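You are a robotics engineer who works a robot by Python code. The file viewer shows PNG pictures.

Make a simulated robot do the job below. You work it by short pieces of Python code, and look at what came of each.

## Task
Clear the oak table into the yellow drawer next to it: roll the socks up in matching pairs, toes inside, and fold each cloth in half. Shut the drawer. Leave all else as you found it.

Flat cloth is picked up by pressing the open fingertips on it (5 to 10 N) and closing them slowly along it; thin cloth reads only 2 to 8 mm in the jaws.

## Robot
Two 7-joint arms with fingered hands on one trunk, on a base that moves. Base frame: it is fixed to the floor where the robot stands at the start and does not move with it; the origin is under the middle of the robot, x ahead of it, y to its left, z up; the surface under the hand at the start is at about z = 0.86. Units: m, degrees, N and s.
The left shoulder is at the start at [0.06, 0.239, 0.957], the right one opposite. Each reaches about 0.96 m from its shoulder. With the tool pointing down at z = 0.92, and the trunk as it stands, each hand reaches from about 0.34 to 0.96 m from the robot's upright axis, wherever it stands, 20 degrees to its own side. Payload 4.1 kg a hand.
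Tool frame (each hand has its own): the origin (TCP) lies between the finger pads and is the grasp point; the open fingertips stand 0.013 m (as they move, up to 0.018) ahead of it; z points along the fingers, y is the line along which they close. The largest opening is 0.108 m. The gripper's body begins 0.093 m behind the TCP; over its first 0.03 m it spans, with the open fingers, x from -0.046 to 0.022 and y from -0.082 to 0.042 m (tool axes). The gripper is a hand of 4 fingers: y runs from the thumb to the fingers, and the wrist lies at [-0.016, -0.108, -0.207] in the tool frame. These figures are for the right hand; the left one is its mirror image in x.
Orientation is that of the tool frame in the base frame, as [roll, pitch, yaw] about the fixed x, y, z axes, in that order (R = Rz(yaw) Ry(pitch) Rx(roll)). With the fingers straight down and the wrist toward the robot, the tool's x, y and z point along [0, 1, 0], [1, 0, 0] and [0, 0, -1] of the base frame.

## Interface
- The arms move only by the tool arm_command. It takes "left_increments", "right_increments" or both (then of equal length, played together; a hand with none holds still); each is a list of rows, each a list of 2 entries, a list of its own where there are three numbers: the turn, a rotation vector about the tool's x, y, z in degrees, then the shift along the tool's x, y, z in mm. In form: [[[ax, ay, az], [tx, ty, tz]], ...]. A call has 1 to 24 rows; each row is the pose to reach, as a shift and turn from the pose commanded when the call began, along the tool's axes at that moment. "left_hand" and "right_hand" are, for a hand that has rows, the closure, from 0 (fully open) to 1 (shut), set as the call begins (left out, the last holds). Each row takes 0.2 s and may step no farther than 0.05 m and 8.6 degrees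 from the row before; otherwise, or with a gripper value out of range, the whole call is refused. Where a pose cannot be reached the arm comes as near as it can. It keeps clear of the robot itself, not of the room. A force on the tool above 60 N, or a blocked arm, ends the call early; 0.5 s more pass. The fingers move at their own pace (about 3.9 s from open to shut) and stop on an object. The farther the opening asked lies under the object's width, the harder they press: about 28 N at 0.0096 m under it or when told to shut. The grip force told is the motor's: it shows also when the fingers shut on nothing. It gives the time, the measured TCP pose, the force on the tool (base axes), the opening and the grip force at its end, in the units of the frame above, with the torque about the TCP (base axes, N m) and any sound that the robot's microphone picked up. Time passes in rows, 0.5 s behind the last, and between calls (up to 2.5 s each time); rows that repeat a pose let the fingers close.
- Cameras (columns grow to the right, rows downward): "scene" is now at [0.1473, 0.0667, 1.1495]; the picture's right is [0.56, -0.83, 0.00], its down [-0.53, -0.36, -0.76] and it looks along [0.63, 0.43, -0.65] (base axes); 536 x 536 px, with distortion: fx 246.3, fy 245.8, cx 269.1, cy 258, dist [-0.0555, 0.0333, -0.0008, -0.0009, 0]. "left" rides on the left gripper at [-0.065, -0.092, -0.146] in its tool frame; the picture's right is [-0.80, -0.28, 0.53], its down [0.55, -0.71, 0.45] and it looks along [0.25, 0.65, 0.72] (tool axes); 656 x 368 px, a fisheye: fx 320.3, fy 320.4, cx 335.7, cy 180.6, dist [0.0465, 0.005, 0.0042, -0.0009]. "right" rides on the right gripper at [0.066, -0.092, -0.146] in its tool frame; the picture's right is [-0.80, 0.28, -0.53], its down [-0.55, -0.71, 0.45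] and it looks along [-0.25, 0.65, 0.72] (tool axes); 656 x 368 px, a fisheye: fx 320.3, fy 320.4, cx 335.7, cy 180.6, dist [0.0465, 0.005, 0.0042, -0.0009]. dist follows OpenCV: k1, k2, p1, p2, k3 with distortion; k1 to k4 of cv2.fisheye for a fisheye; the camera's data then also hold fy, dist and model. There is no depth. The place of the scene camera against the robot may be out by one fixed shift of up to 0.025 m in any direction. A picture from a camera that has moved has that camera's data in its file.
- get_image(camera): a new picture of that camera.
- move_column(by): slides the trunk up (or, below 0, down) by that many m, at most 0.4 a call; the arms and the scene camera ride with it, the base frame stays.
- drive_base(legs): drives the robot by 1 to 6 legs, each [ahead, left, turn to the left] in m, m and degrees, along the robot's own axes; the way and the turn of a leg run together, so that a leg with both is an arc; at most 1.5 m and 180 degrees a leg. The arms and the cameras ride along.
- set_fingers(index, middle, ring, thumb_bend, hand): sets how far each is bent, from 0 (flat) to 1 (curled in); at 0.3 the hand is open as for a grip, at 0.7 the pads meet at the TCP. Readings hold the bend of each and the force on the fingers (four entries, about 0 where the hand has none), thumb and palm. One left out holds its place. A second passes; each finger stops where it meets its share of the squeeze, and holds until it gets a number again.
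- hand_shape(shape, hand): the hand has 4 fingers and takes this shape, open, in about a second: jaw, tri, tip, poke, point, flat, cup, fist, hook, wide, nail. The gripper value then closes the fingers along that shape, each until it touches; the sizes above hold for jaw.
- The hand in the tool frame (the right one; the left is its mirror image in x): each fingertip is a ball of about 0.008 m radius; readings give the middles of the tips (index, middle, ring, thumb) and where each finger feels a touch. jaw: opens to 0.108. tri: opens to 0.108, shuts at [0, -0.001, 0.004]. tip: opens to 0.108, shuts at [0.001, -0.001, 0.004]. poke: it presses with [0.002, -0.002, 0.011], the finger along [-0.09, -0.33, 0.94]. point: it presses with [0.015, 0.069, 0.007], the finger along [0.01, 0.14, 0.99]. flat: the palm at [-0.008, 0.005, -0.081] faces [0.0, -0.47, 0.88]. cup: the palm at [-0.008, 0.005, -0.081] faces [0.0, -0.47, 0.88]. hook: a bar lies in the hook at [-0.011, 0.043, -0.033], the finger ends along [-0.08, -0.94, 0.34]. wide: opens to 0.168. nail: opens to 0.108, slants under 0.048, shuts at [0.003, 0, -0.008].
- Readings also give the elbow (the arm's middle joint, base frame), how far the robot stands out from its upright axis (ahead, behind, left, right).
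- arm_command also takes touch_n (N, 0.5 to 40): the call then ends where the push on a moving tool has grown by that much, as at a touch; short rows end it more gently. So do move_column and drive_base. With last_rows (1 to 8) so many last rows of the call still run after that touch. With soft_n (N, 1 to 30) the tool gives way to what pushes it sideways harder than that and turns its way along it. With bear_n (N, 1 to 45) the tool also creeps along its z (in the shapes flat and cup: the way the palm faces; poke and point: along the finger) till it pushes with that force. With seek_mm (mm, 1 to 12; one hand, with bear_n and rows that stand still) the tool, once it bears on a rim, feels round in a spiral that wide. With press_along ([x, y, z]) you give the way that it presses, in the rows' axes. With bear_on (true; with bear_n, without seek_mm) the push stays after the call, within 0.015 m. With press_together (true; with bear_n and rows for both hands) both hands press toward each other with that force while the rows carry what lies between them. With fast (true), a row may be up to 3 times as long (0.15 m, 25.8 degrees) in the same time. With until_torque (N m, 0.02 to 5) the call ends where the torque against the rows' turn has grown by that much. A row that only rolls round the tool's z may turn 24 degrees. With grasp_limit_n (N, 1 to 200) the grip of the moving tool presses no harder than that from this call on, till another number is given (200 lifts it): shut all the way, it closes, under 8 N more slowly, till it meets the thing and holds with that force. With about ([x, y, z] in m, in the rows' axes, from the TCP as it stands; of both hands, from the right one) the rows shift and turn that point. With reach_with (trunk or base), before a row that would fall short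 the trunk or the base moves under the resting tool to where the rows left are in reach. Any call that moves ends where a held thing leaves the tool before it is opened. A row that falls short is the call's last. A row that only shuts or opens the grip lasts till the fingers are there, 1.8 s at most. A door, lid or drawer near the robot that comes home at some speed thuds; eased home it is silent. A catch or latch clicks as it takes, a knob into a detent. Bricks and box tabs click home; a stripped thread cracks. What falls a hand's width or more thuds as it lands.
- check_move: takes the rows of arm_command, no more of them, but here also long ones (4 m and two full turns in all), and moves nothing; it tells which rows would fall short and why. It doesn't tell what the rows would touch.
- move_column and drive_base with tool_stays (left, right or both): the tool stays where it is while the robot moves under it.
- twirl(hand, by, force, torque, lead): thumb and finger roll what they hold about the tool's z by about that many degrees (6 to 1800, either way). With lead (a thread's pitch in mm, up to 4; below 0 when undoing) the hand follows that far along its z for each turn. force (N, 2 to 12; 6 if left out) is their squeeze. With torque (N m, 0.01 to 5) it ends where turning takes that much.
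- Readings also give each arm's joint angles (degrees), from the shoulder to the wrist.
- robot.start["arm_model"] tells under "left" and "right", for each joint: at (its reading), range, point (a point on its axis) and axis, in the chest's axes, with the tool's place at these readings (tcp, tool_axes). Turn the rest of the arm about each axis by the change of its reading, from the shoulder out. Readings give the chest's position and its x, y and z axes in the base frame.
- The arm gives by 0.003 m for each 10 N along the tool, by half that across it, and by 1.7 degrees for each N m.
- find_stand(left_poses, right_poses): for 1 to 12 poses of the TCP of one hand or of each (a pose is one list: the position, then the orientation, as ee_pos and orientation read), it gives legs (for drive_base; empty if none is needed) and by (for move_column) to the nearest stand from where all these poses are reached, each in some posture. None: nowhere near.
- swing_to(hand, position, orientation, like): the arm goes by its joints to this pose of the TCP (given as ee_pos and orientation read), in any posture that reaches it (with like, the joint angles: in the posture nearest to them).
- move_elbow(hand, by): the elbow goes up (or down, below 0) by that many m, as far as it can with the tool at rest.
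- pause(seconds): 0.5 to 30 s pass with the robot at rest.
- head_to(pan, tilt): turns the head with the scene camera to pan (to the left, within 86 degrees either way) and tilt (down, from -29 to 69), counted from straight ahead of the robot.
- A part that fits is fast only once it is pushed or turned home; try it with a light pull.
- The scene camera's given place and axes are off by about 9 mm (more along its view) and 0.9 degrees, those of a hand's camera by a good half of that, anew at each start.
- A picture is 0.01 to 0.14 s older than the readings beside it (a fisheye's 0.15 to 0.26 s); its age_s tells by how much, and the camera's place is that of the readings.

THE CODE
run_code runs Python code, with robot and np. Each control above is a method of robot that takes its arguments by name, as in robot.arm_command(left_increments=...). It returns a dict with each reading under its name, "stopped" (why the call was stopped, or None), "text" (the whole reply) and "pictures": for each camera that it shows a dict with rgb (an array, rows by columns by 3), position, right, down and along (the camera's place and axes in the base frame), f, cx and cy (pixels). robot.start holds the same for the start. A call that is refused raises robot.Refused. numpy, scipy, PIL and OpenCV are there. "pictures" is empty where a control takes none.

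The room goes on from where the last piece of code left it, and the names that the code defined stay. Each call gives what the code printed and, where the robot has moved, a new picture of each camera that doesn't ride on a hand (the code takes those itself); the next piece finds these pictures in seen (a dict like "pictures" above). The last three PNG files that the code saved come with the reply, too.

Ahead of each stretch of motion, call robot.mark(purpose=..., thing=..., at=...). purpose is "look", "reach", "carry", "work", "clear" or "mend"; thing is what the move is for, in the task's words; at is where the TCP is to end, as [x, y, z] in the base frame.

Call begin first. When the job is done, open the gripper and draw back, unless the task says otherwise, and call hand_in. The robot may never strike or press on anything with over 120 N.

Request:
begin()

```text
The code runs in /workdir/runs/start0.
time_s: 0.0
left_ee_pos: [0.3765, 0.4171, 0.7538]
left_orientation: [-180.0, 0.0, 89.9]
left_wrist_force: [0.0, 0.0, 0.0]
left_ft_torque: [0.0, 0.0, 0.0]
left_finger_gap: 0.1075
left_grip_force: 0.1
left_shape: jaw
left_bend: [0.3, 0.3, 0.3, 0.3]
left_finger forces: [0.0, 0.0, 0.0, 0.0, 0.0, 0.0]
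left_fingertips: [[-0.009, 0.0614, 0.0043], [0.0097, 0.061, 0.0038], [0.028, 0.0619, 0.0003], [0.0074, -0.0614, 0.0024]]
left_joint angles: [-26.8, 74.8, 38.5, 133.9, -107.5, 74.2, -152.1]
left_elbow: [-0.003, 0.611, 0.884]
right_ee_pos: [0.5591, 0.1104, 0.8838]
right_orientation: [-179.9, 0.0, 90.0]
right_wrist_force: [0.0, 0.0, 0.0]
right_ft_torque: [0.0, 0.0, 0.0]
right_finger_gap: 0.1078
right_grip_force: 0.1
right_shape: jaw
right_bend: [0.3, 0.3, 0.3, 0.3]
right_finger forces: [0.0, 0.0, 0.1, 0.1, 0.0, 0.0]
right_fingertips: [[0.0097, 0.0613, 0.0043], [-0.01, 0.0618, 0.0042], [-0.0281, 0.0619, -0.0003], [-0.0071, -0.0611, 0.0012]]
right_joint angles: [118.0, 30.1, -87.7, 92.1, -97.3, 76.9, -90.8]
right_elbow: [0.424, -0.229, 1.173]
trunk travel left (down, up): [-0.461, 0.479]
robot x, y, heading: [-0.0007, 0.0028, -0.0]
stands out: [0.64, 0.29, 0.69, 0.31]
chest position: [0.0027, 0.0021, 0.954]
chest axes: [[1.0, 0.0, -0.0028], [0.0, 1.0, -0.0023], [0.0028, 0.0023, 1.0]]
head pan, tilt: [34.3, 40.1]
at 0 s; pictures: scene
```

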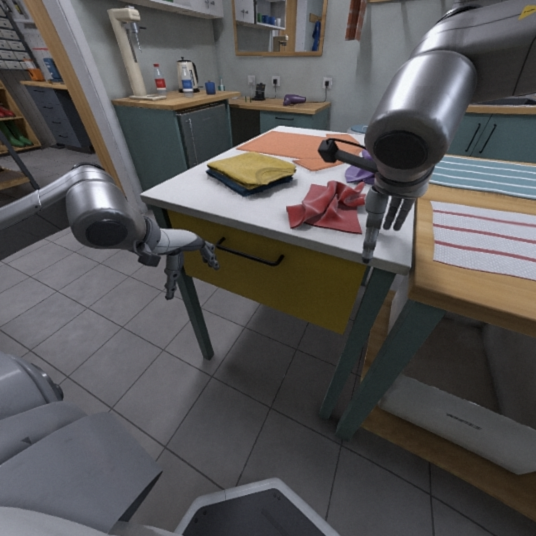

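```python
from PIL import Image
import cv2, json
print(robot.start.keys())
def save(p,name,s=1):
    im=Image.fromarray(p['rgb'])
    if s!=1: im=im.resize((int(im.width*s),int(im.height*s)),Image.LANCZOS)
    im.save(name)
P={}
for c in ['scene','left','right']:
    r=robot.get_image(camera=c)
    p=r['pictures'][c]; P[c]=p
    print(c,{k:v for k,v in p.items() if k!='rgb'})
    save(p,c+'.png',2)
print(robot.start['arm_model'])
```

```text
dict_keys(['stopped', 'text', 'time_s', 'left_ee_pos', 'left_orientation', 'left_wrist_force', 'left_ft_torque', 'left_finger_gap', 'left_grip_force', 'left_shape', 'left_bend', 'left_finger forces', 'left_fingertips', 'left_joint angles', 'left_elbow', 'right_ee_pos', 'right_orientation', 'right_wrist_force', 'right_ft_torque', 'right_finger_gap', 'right_grip_force', 'right_shape', 'right_bend', 'right_finger forces', 'right_fingertips', 'right_joint angles', 'right_elbow', 'trunk travel left (down, up)', 'robot x, y, heading', 'stands out', 'chest position', 'chest axes', 'head pan, tilt', 'pictures', 'arm_model'])
scene {'position': array([0.1473, 0.0667, 1.1495]), 'right': array([ 5.632e-01, -8.263e-01,  3.000e-04]), 'down': array([-0.5345, -0.3645, -0.7625]), 'along': array([ 0.6302,  0.4293, -0.6469]), 'f': 246.3, 'cx': 269.1, 'cy': 258.0, 'fy': 245.8, 'dist': array([-0.0555,  0.0333, -0.0008, -0.0009,  0.    ]), 'model': 'radial', 'age_s': 0.117}
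left {'position': array([0.2855, 0.3517, 0.9001]), 'right': array([-0.2858, -0.7972, -0.5319]), 'down': array([-0.7047,  0.551 , -0.4472]), 'along': array([ 0.6494,  0.247 , -0.7192]), 'f': 320.3, 'cx': 335.7, 'cy': 180.6, 'fy': 320.4, 'dist': array([ 0.0465,  0.005 ,  0.0042, -0.0009]), 'model': 'fisheye', 'age_s': 0.241}
right {'position': array([0.4672, 0.1768, 1.0295]), 'right': array([ 0.2847, -0.7973,  0.5323]), 'down': array([-0.7069, -0.5497, -0.4452]), 'along': array([ 0.6474, -0.2496, -0.7201]), 'f': 320.3, 'cx': 335.7, 'cy': 180.6, 'fy': 320.4, 'dist': array([ 0.0465,  0.005 ,  0.0042, -0.0009]), 'model': 'fisheye', 'age_s': 0.243}
{'left': {'at': [-26.81, 74.83, 38.55, 133.88, -107.51, 74.15, -152.12], 'range': [[-66.0, 170.0], [-23.0, 147.0], [-147.0, 147.0], [2.0, 144.0], [-164.0, 164.0], [-115.0, 115.0], [-172.0, 172.0]], 'point': [[0.0673, 0.1635, 0.0009], [0.0575, 0.2364, 0.0032], [0.0298, 0.3454, -0.0204], [-0.0052, 0.6085, -0.0686], [0.0986, 0.5884, -0.0373], [0.2629, 0.4293, 0.0104], [0.2963, 0.4294, -0.0333]], 'axis': [[0.0008, -0.9547, -0.2977], [0.8937, 0.1343, -0.4281], [0.2409, -0.9486, 0.2053], [0.2609, -0.1405, -0.9551], [-0.8408, 0.4531, -0.2963], [0.3739, 0.8818, 0.2874], [-0.6062, -0.0021, 0.7953]], 'slides': [False, False, False, False, False, False, False], 'tcp': [0.3722, 0.4137, -0.196], 'tool_axes': [[0.0024, 1.0, 0.0045], [1.0, -0.0024, 0.0055], [0.0055, 0.0044, -1.0]]}, 'right': {'at': [118.04, 30.13, -87.72, 92.06, -97.33, 76.86, -90.82], 'range': [[-66.0, 170.0], [-23.0, 147.0], [-147.0, 147.0], [2.0, 144.0], [-164.0, 164.0], [-115.0, 115.0], [-172.0, 172.0]], 'point': [[0.0673, -0.1678, 0.0001], [0.0864, -0.232, 0.0306], [0.1851, -0.2412, 0.0887], [0.4209, -0.2319, 0.2196], [0.4638, -0.1303, 0.2175], [0.4452, 0.0895, 0.1401], [0.4785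, 0.0896, 0.0963]], 'axis': [[-0.0008, -0.956, 0.2934], [0.4725, -0.2589, -0.8424], [0.8588, -0.0796, 0.5061], [-0.48, 0.2204, 0.8491], [0.1482, 0.9744, -0.1691], [-0.7963, 0.0162, -0.6047], [0.6048, 0.0031, -0.7964]], 'slides': [False, False, False, False, False, False, False], 'tcp': [0.5542, 0.1065, -0.0664], 'tool_axes': [[-0.0004, 1.0, 0.0036], [1.0, 0.0003, 0.0037], [0.0037, 0.0036, -1.0]]}}
at 0 s; pictures: scene.png, left.png, right.png
```

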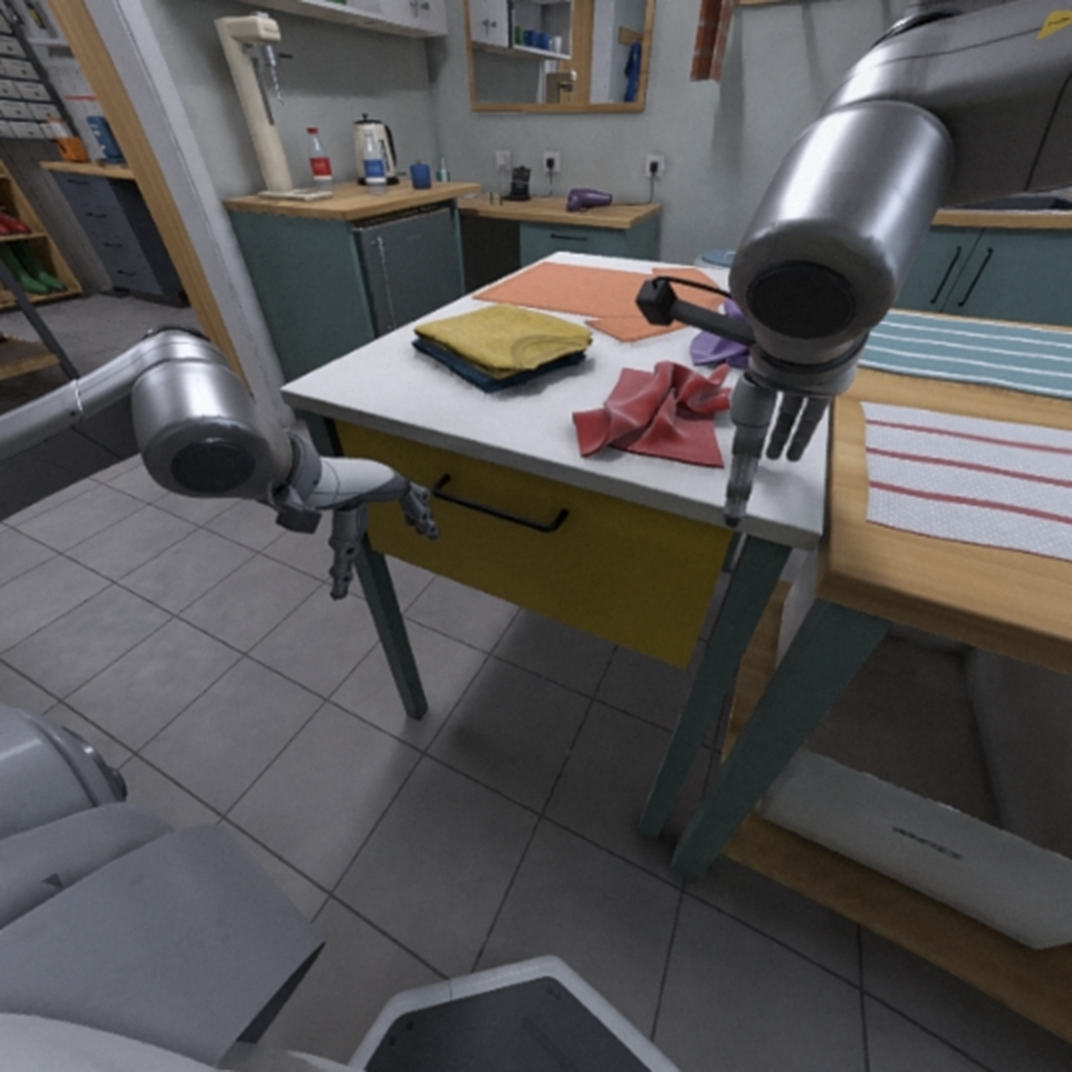

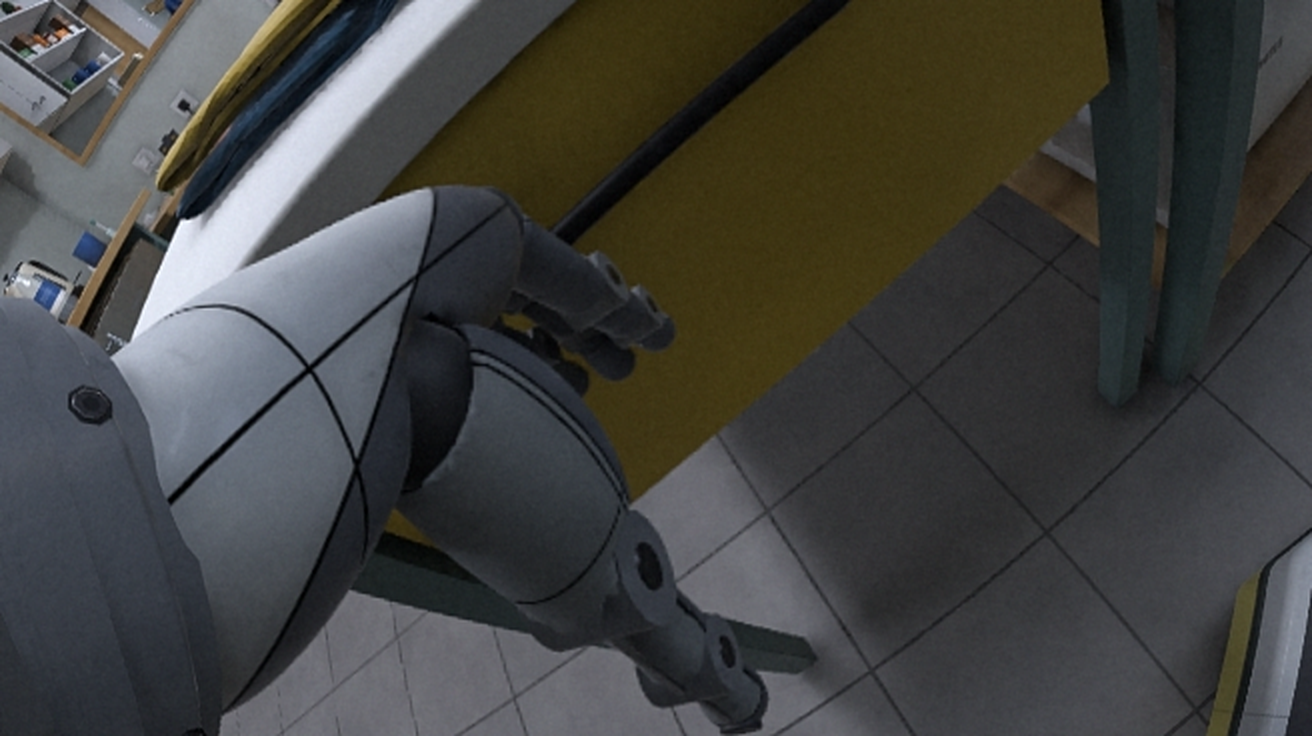

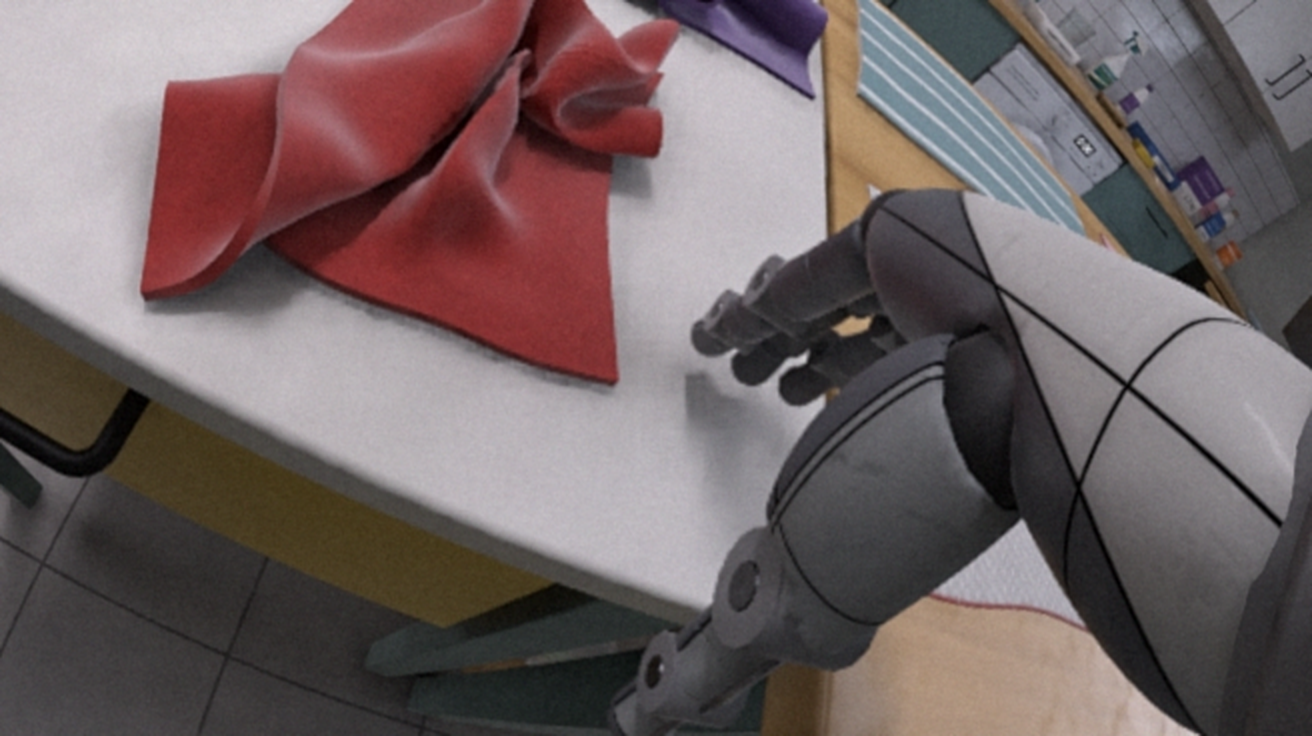

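```python
robot.mark(purpose="look", thing="oak table", at=[0.559,0.110,0.884])
r=robot.head_to(pan=-25, tilt=35)
print(r['text'])
p=robot.get_image(camera='scene')['pictures']['scene']; P['s1']=p
print({k:v for k,v in p.items() if k!='rgb'})
save(p,'scene.png',2)
```

```text
time_s: 1.7
left_ee_pos: [0.3765, 0.4174, 0.7536]
left_orientation: [-179.9, 0.1, 89.9]
left_wrist_force: [0.1, 0.0, 0.0]
left_ft_torque: [0.0, 0.0, -0.01]
left_finger_gap: 0.1075
left_grip_force: 0.0
left_shape: jaw
left_bend: [0.3, 0.3, 0.3, 0.3]
left_finger forces: [0.0, 0.0, 0.0, 0.0, 0.0, 0.1]
left_fingertips: [[-0.009, 0.0614, 0.0043], [0.0097, 0.061, 0.0038], [0.028, 0.0619, 0.0003], [0.0074, -0.0614, 0.0024]]
left_joint angles: [-26.8, 74.8, 38.5, 133.8, -107.4, 74.1, -152.2]
left_elbow: [-0.003, 0.611, 0.884]
right_ee_pos: [0.5593, 0.1108, 0.8838]
right_orientation: [-179.8, 0.1, 90.0]
right_wrist_force: [0.4, 0.4, 0.1]
right_ft_torque: [-0.05, 0.08, -0.01]
right_finger_gap: 0.1078
right_grip_force: 0.1
right_shape: jaw
right_bend: [0.3, 0.3, 0.3, 0.3]
right_finger forces: [0.0, 0.0, 0.0, 0.0, 0.0, 0.1]
right_fingertips: [[0.0097, 0.0613, 0.0043], [-0.01, 0.0618, 0.0042], [-0.0281, 0.0619, -0.0003], [-0.0071, -0.0611, 0.0012]]
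right_joint angles: [118.0, 30.0, -87.7, 91.9, -97.3, 76.9, -90.9]
right_elbow: [0.424, -0.229, 1.173]
trunk travel left (down, up): [-0.461, 0.479]
robot x, y, heading: [-0.0007, 0.0028, -0.0]
stands out: [0.64, 0.29, 0.69, 0.31]
chest position: [0.0027, 0.0021, 0.954]
chest axes: [[1.0, 0.0, -0.0028], [0.0, 1.0, -0.0022], [0.0028, 0.0022, 1.0]]
head pan, tilt: [-24.9, 35.0]
{'position': array([ 0.1612, -0.0476,  1.1602]), 'right': array([-0.4215, -0.9068,  0.0032]), 'down': array([-0.5222,  0.2398, -0.8184]), 'along': array([ 0.7414, -0.3466, -0.5746]), 'f': 246.3, 'cx': 269.1, 'cy': 258.0, 'fy': 245.8, 'dist': array([-0.0555,  0.0333, -0.0008, -0.0009,  0.    ]), 'model': 'radial', 'age_s': 0.101}
at 2 s; pictures: scene, scene.png
```

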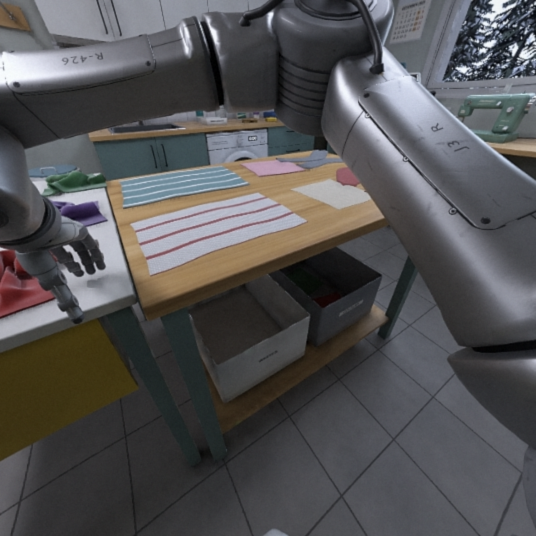

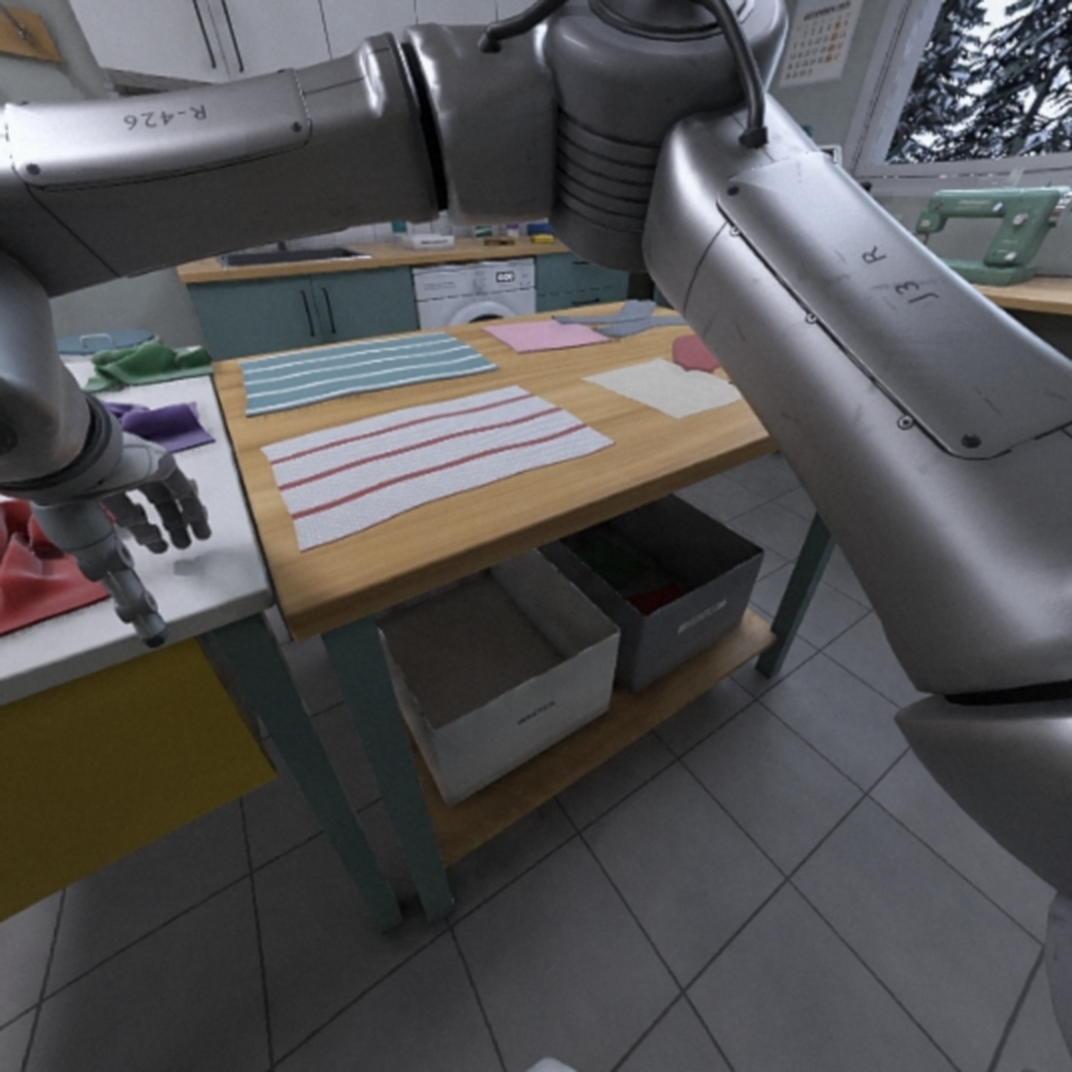

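```python
from scipy.spatial.transform import Rotation as Rot
np.set_printoptions(precision=4,suppress=True,linewidth=150)
def Kd(p):
    K=np.array([[p['f'],0,p['cx']],[0,p.get('fy',p['f']),p['cy']],[0,0,1.]])
    return K,np.array(p['dist'],float)
def Rc(p): return np.stack([p['right'],p['down'],p['along']],1)
def ray(p,uv):
    K,d=Kd(p); uv=np.array(uv,float).reshape(-1,1,2)
    if p['model']=='fisheye': n=cv2.fisheye.undistortPoints(uv,K,d)
    else: n=cv2.undistortPointsIter(uv,K,d,None,None,(3,50,1e-9)) if hasattr(cv2,'undistortPointsIter') else cv2.undistortPoints(uv,K,d)
    n=n.reshape(-1,2); v=np.c_[n,np.ones(len(n))]@Rc(p).T
    return v/np.linalg.norm(v,axis=1,keepdims=True)
def hit(p,uv,val,ax=2):
    v=ray(p,uv); o=np.array(p['position']); t=(val-o[ax])/v[:,ax]
    return o+v*t[:,None]
def proj(p,X):
    X=np.array(X,float).reshape(-1,3); c=(X-p['position'])@Rc(p); K,d=Kd(p)
    if p['model']=='fisheye':
        r=np.hypot(c[:,0],c[:,1]); th=np.arctan2(r,c[:,2]); td=th*(1+d[0]*th**2+d[1]*th**4+d[2]*th**6+d[3]*th**8)
        s=td/np.maximum(r,1e-9); x=c[:,0]*s; y=c[:,1]*s; bad=th>1.5
    else:
        z=np.maximum(c[:,2],1e-6); a=c[:,0]/z; b=c[:,1]/z; r2=a*a+b*b; k=1+d[0]*r2+d[1]*r2**2+d[4]*r2**3
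        x=a*k+2*d[2]*a*b+d[3]*(r2+2*a*a); y=b*k+d[2]*(r2+2*b*b)+2*d[3]*a*b; bad=(c[:,2]<0.01)|(r2>4)
    uv=np.c_[K[0,0]*x+K[0,2],K[1,1]*y+K[1,2]]; uv[bad]=-1e4
    return uv
def tri(obs):
    A=np.zeros((3,3)); b=np.zeros(3); L=[]
    for p,uv in obs:
        v=ray(p,uv)[0]; M=np.eye(3)-np.outer(v,v); A+=M; b+=M@p['position']; L.append((M,p['position']))
    X=np.linalg.solve(A,b); return X,[round(float(np.linalg.norm(M@(X-o))),4) for M,o in L]
def ortho(p,z,xr,yr,res=0.001,name=None,grid=0.1,pts=None):
    xs=np.arange(xr[1],xr[0],-res); ys=np.arange(yr[1],yr[0],-res)
    Y,X=np.meshgrid(ys,xs); uv=proj(p,np.c_[X.ravel(),Y.ravel(),np.full(X.size,z)]).astype(np.float32)
    im=cv2.remap(p['rgb'],uv[:,0].reshape(X.shape),uv[:,1].reshape(X.shape),cv2.INTER_CUBIC)
    im=np.ascontiguousarray(im)
    if grid:
        ov=im.copy()
        for gx in np.arange(np.ceil(xr[0]/grid)*grid,xr[1],grid):
            r=int(round((xr[1]-gx)/res)); cv2.line(ov,(0,r),(im.shape[1],r),(255,255,0),1)
        for gy in np.arange(np.ceil(yr[0]/grid)*grid,yr[1],grid):
            c=int(round((yr[1]-gy)/res)); cv2.line(ov,(c,0),(c,im.shape[0]),(255,255,0),1)
        im=cv2.addWeighted(ov,0.3,im,0.7,0)
        for gx in np.arange(np.ceil(xr[0]/grid)*grid,xr[1],grid):
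            r=int(round((xr[1]-gx)/res)); cv2.putText(im,'%.2f'%gx,(2,r-2),0,0.4,(0,255,0),1)
        for gy in np.arange(np.ceil(yr[0]/grid)*grid,yr[1],grid):
            c=int(round((yr[1]-gy)/res)); cv2.putText(im,'%.2f'%gy,(c+2,12),0,0.4,(0,255,0),1)
    if pts is not None:
        for q in pts: cv2.circle(im,(int(round((yr[1]-q[1])/res)),int(round((xr[1]-q[0])/res))),3,(255,0,255),-1)
    if name: Image.fromarray(im).save(name)
    return im
def crop(p,box,name,s=4):
    im=Image.fromarray(p['rgb']).crop(box); im.resize((im.width*s,im.height*s),Image.BICUBIC).save(name)
print('white corner',hit(P['scene'],[[823/2,532/2],[283/2,388/2]],0.86), hit(P['s1'],[[270/2,590/2]],0.86))
print('oak corner',hit(P['scene'],[[830/2,570/2]],0.86), hit(P['s1'],[[285/2,612/2]],0.86))
print('red cloth corner',tri([(P['scene'],[724/2,467/2]),(P['right'],[617/2,383/2])]))
print('red cloth corner2',tri([(P['scene'],[582/2,457/2]),(P['right'],[143/2,298/2])]))
print('handle right bend',tri([(P['scene'],[551/2,529/2]),(P['right'],[85/2,463/2])]))
print('handle right foot',tri([(P['scene'],[565/2,513/2]),(P['right'],[140/2,395/2])]))
print('drawer lower right',tri([(P['scene'],[685/2,668/2]),(P['left'],[1108/2,85/2]),(P['s1'],[277/2,777/2]),(P['right'],[445/2,627/2])]))
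ortho(P['s1'],0.86,(0.4,1.4),(-1.3,0.3),0.0015,'o.png')
crop(P['s1'],(220,130,400,230),'c.png',6)
```

```text
white corner [[0.5537 0.0371 0.86  ]
 [0.456  0.6894 0.86  ]] [[0.5438 0.0339 0.86  ]]
oak corner [[0.5071 0.0232 0.86  ]] [[0.5097 0.0228 0.86  ]]
red cloth corner (array([0.5849, 0.1387, 0.8736]), [0.0023, 0.0023])
red cloth corner2 (array([0.5266, 0.2669, 0.8657]), [0.0034, 0.0034])
handle right bend (array([0.4918, 0.2813, 0.7847]), [0.0028, 0.0028])
handle right foot (array([0.5242, 0.2824, 0.7845]), [0.0036, 0.0036])
drawer lower right (array([0.5517, 0.1066, 0.5836]), [0.0026, 0.0017, 0.0026, 0.0052])
at 2 s; pictures: o.png, c.png
```

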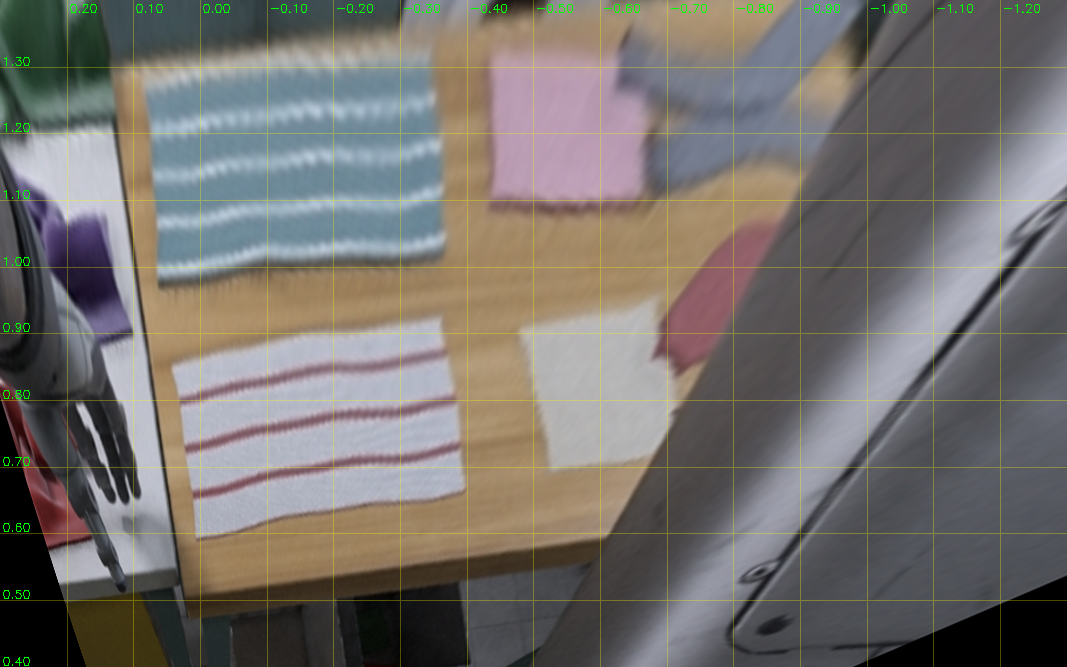

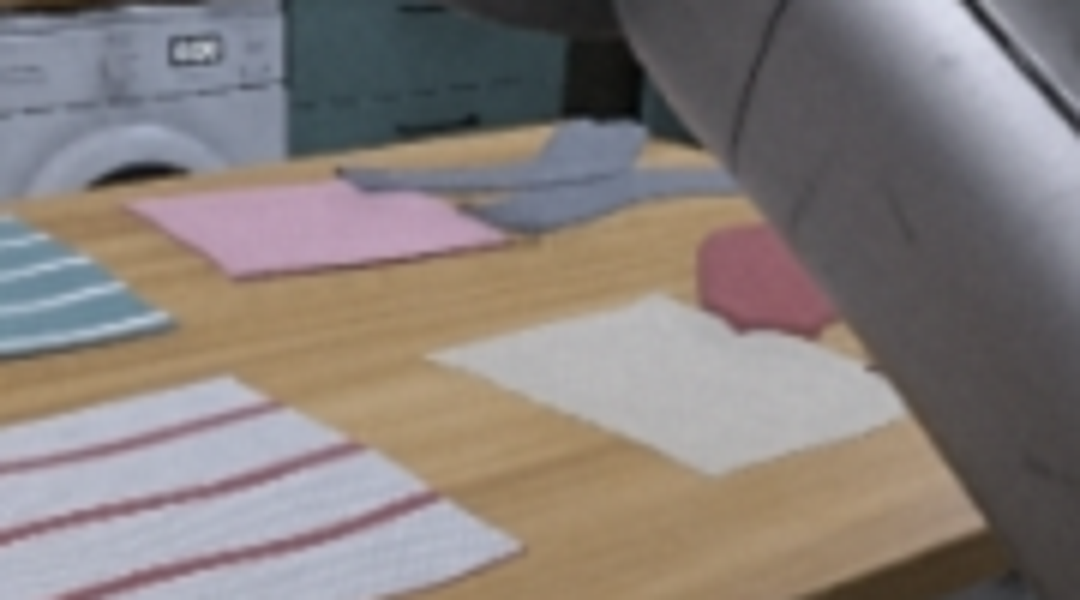

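```python
def show(r,hands=('left','right')):
    print('t',r['time_s'],'stopped:',r['stopped'],'base',r['robot x, y, heading'],'chest z',r['chest position'][2])
    for h in hands:
        print(' ',h,r[h+'_ee_pos'],r[h+'_orientation'],'F',r[h+'_wrist_force'],'gap',r[h+'_finger_gap'],'grip',r[h+'_grip_force'],'ff',r[h+'_finger forces'])
        print('     q',r[h+'_joint angles'],'elbow',r[h+'_elbow'])
    known=set(robot.start.keys())
    ex=[l for l in r['text'].split('\n') if l.split(':')[0] not in known]
    if ex: print('  extra:',ex)
def pic(c,key=None,s=2,name=None):
    p=robot.get_image(camera=c)['pictures'][c]
    if key: P[key]=p
    if s: save(p,name or c+'.png',s)
    return p
robot.mark(purpose="look", thing="oak table", at=[0.559,0.110,0.884])
r=robot.move_column(by=0.35,tool_stays='both'); show(r)
p=pic('scene','s2')
ortho(p,0.86,(0.4,1.6),(-1.4,0.3),0.0015,'o.png')
```

```text
t 7.4 stopped: None base [-0.0007, 0.0028, -0.0] chest z 1.3034
  left [0.3768, 0.417, 0.7532] [-180.0, 0.1, 89.9] F [-0.4, 0.6, 1.2] gap 0.1075 grip 0.0 ff [0.1, 0.1, 0.1, 0.1, 0.0, 0.1]
     q [-23.3, 48.9, -3.5, 107.7, -143.2, 40.7, -166.9] elbow [-0.039, 0.522, 1.066]
  right [0.559, 0.1105, 0.8833] [-179.8, 0.1, 90.0] F [-0.5, 0.7, -0.7] gap 0.1078 grip 0.1 ff [0.0, 0.0, 0.1, 0.1, 0.1, 0.0]
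     q [92.0, 10.7, -106.0, 84.9, -128.5, 64.5, -68.0] elbow [0.469, -0.161, 1.308]
at 7 s; pictures: scene, scene.png, o.png
```

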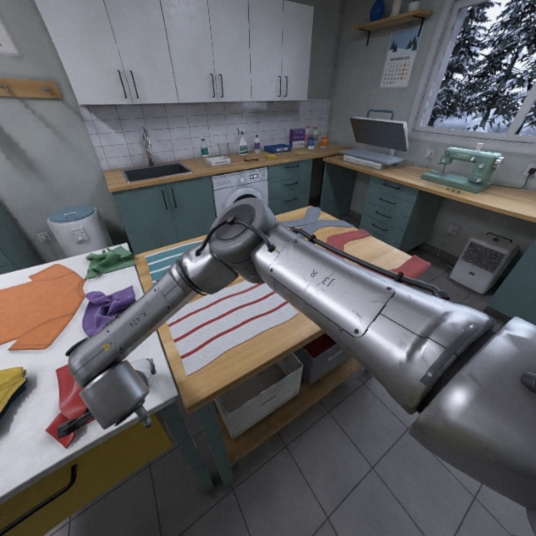

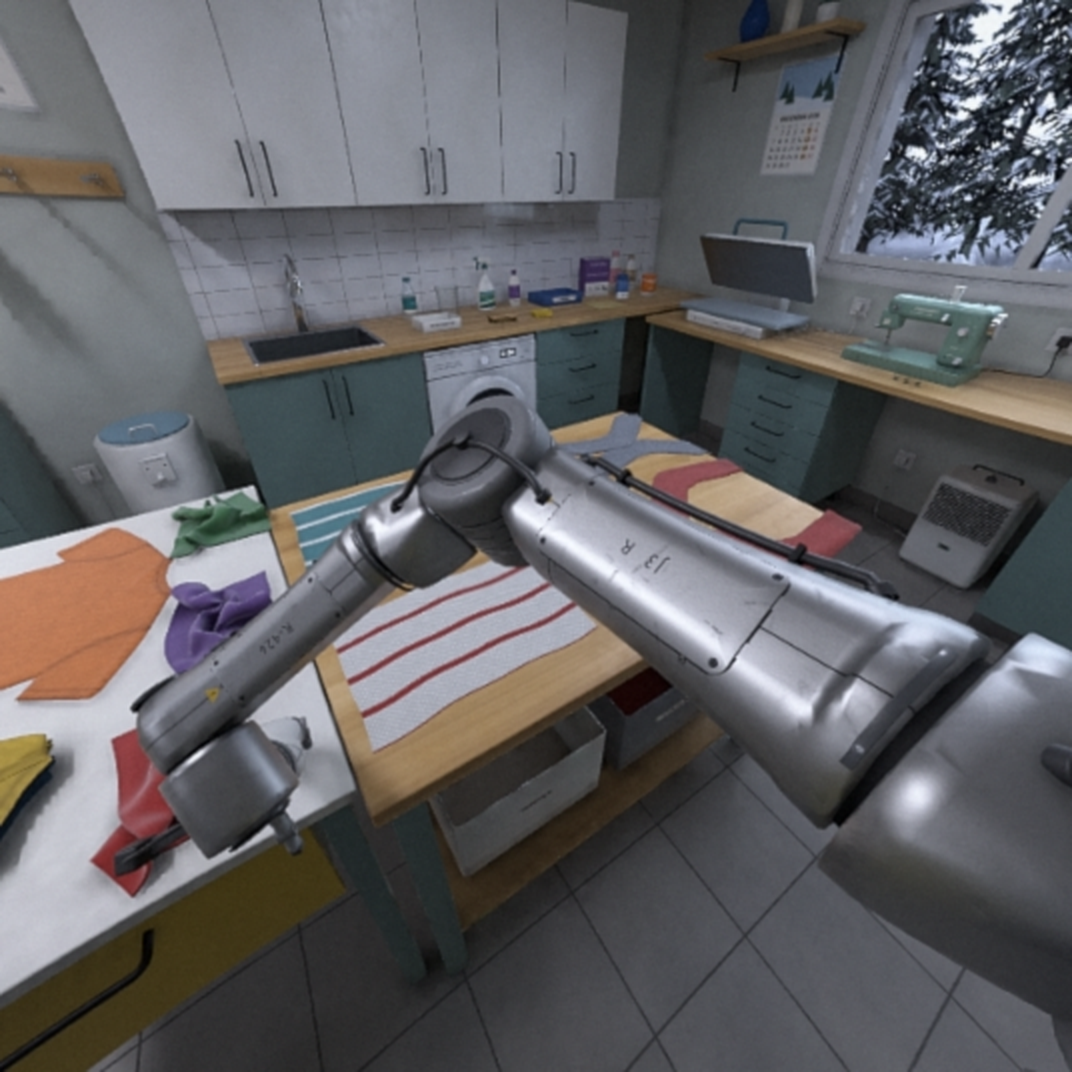

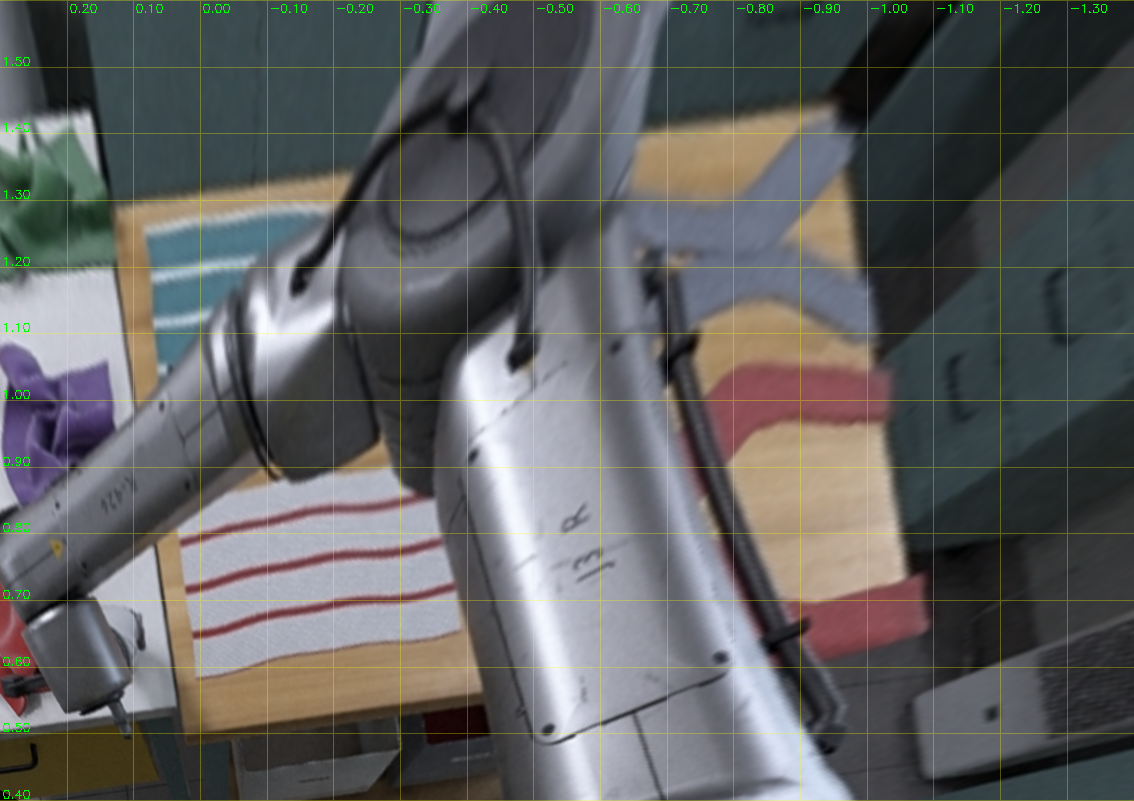

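```python
crop(P['s2'],(0,430,130,536),'c1.png',8)
crop(P['scene'],(190,215,320,290),'c2.png',8)
pl=pic('left','l2',2)
print('oak corner',tri([(P['scene'],[830/2,570/2]),(P['s1'],[285/2,612/2]),(P['s2'],[372/2,817/2])]))
print('towel corner',tri([(P['scene'],[867/2,521/2]),(P['s1'],[301/2,550/2]),(P['s2'],[373/2,752/2])]))
print('towel corner',tri([(P['scene'],[861/2,402/2]),(P['s1'],[262/2,447/2]),(P['s2'],[334/2,639/2])]))
print('white corner',tri([(P['scene'],[823/2,532/2]),(P['s1'],[270/2,590/2]),(P['s2'],[357/2,789/2])]))
print('handle right bend',tri([(P['scene'],[551/2,529/2]),(P['right'],[85/2,463/2]),(P['s2'],[141/2,972/2])]))
```

```text
oak corner (array([0.4926, 0.0217, 0.872 ]), [0.0033, 0.003, 0.0023])
towel corner (array([0.5772, 0.0054, 0.8696]), [0.0026, 0.0022, 0.0014])
towel corner (array([0.7971, 0.0358, 0.8808]), [0.0093, 0.0028, 0.0077])
white corner (array([0.5365, 0.0343, 0.868 ]), [0.0052, 0.0028, 0.0024])
handle right bend (array([0.4891, 0.2824, 0.7839]), [0.003, 0.0049, 0.0056])
at 7 s; pictures: c1.png, c2.png, left.png
```

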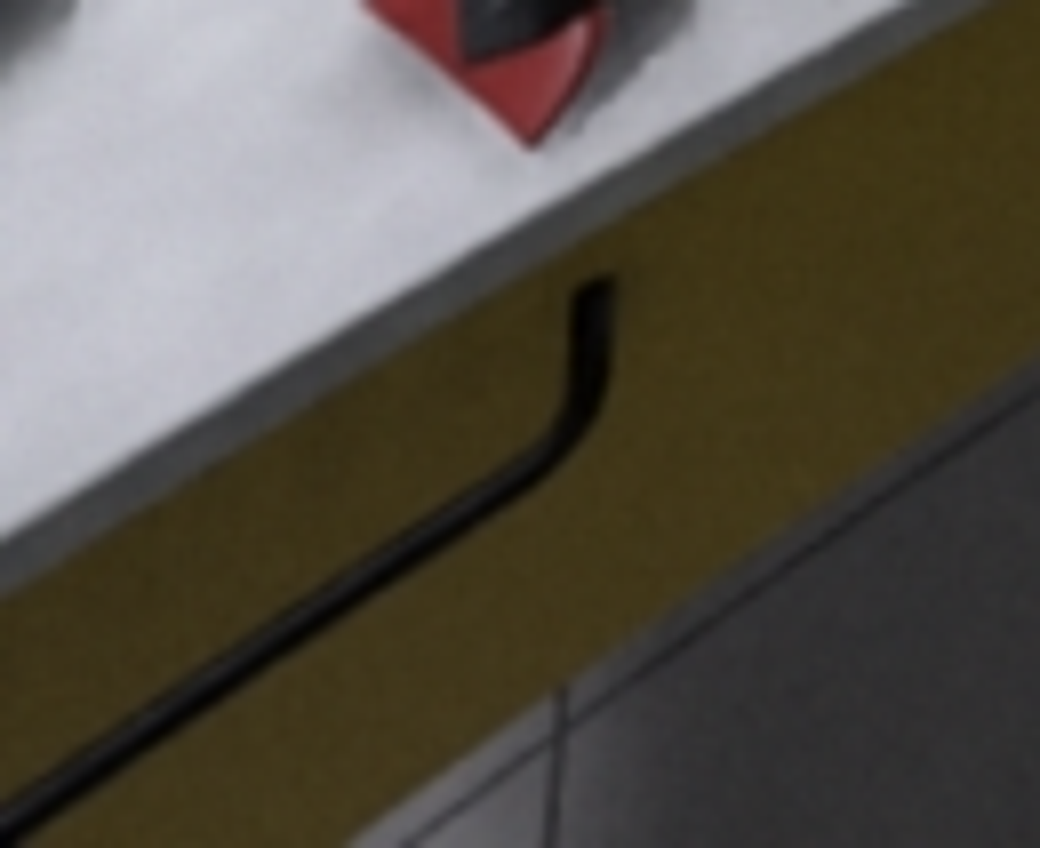

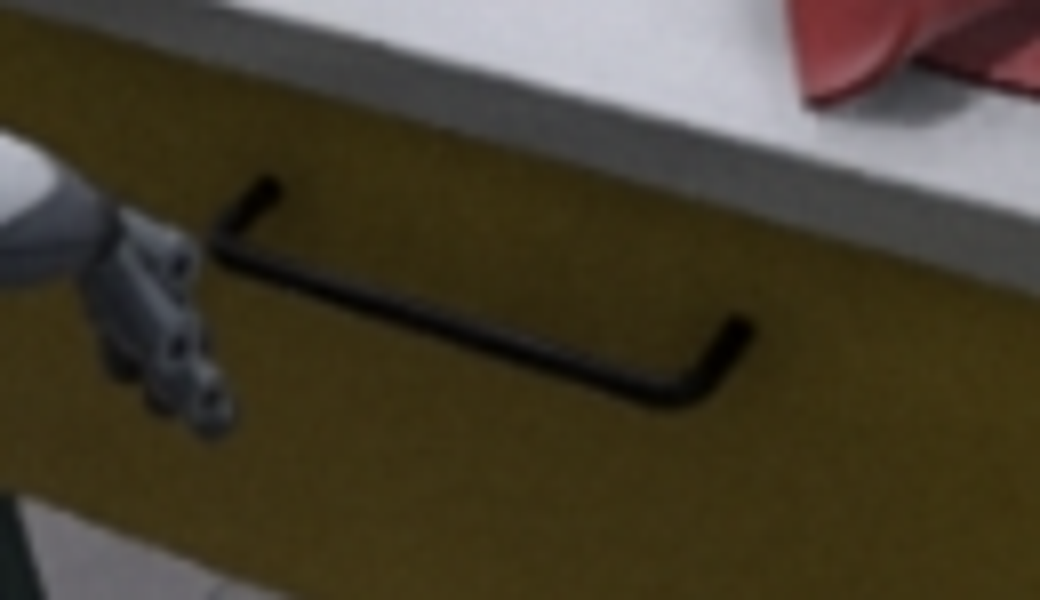

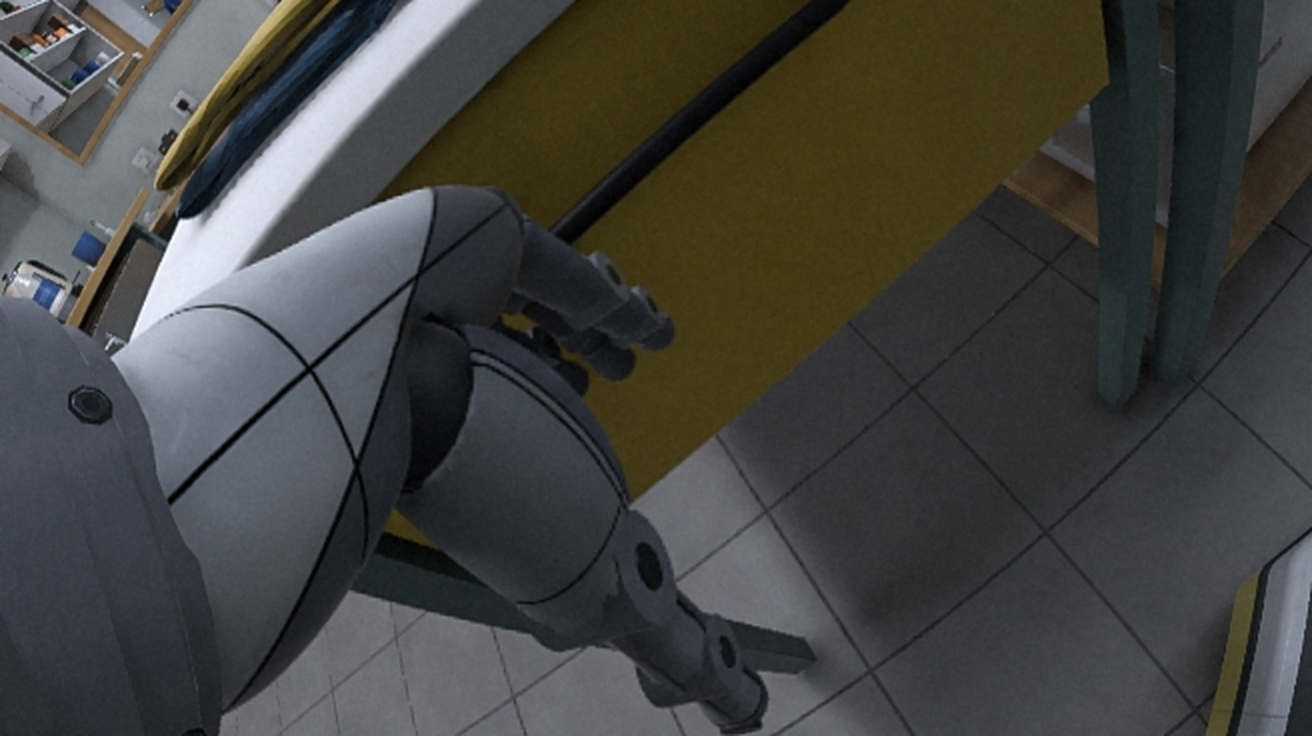

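```python
from scipy.optimize import least_squares
obs=[(P['scene'],[190+260/8,215+266/8]),(P['scene'],[190+620/8,215+385/8]),(P['s2'],[20/8,430+820/8]),(P['s2'],[500/8,430+490/8]),(P['l2'],[570/2,228/2]),(P['l2'],[820/2,6/2]),(P['right'],[5/2,425/2])]
def res(x):
    a=np.array([x[0],0.37,x[1]]); d=np.array([-np.sin(x[2]),np.cos(x[2]),0]); o=[]
    for p,uv in obs:
        v=ray(p,uv)[0]; n=np.cross(v,d); n/=np.linalg.norm(n); o.append(n@(a-p['position']))
    return o
s=least_squares(res,[0.48,0.78,0.14]); print(s.x,np.degrees(s.x[2]),s.fun)
print('feet',hit(P['scene'],[[190+270/8,215+188/8],[190+741/8,215+326/8]],s.x[1]),hit(P['s2'],[[594/8,430+283/8]],s.x[1]))
print('bends',hit(P['scene'],[[190+218/8,215+248/8],[190+685/8,215+398/8]],s.x[1]))
print('oak edge',hit(P['s1'],[[285/2,612/2],[760/2,428/2]],0.865))
print('oak corners',hit(P['s2'],[[372/2,817/2],[270/2,511/2],[617/2,411/2]],0.865))

AM=robot.start['arm_model']
def fk(h,q,full=False):
    m=AM[h]; R=np.eye(3); t=np.zeros(3); pts=[]; axs=[]
    for i in range(7):
        a=np.array(m['axis'][i]); a=a/np.linalg.norm(a); p=np.array(m['point'][i])
        pts.append(R@p+t); axs.append(R@a)
        Ri=Rot.from_rotvec(a*np.radians(q[i]-m['at'][i])).as_matrix()
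        t=R@(p-Ri@p)+t; R=R@Ri
    pos=R@np.array(m['tcp'])+t; Rt=R@np.array(m['tool_axes']).T
    return (pos,Rt,np.array(pts),np.array(axs)) if full else (pos,Rt)
LAST=r
def chest(r=None):
    r=r or LAST
    return np.array(r['chest position']),np.array(r['chest axes']).T
def pose(h,r=None):
    r=r or LAST
    return np.array(r[h+'_ee_pos'],float),Rot.from_euler('xyz',r[h+'_orientation'],degrees=True).as_matrix()
for h in ['left','right']:
    c,C=chest(); p_,R_=fk(h,r[h+'_joint angles']); print(h,c+C@p_,pose(h)[0], np.degrees(Rot.from_matrix((C@R_).T@pose(h)[1]).magnitude()))
```

```text
[0.4732 0.7851 0.1485] 8.508762140705803 [-0.0025 -0.0015  0.0024  0.0026  0.0013 -0.0003 -0.0023]
feet [[0.5007 0.4461 0.7851]
 [0.5265 0.2872 0.7851]] [[0.5203 0.2844 0.7851]]
bends [[0.4685 0.4381 0.7851]
 [0.4913 0.2835 0.7851]]
oak edge [[ 0.5039  0.0216  0.865 ]
 [ 0.6083 -0.6056  0.865 ]]
oak corners [[ 0.494   0.0212  0.865 ]
 [ 1.2729  0.124   0.865 ]
 [ 1.432  -0.9261  0.865 ]]
left [0.3752 0.4156 0.7554] [0.3768 0.417  0.7532] 0.19272876926364774
right [0.5579 0.1093 0.8855] [0.559  0.1105 0.8833] 0.2574668866296859
at 7 s; pictures: none, as the robot has not moved
```

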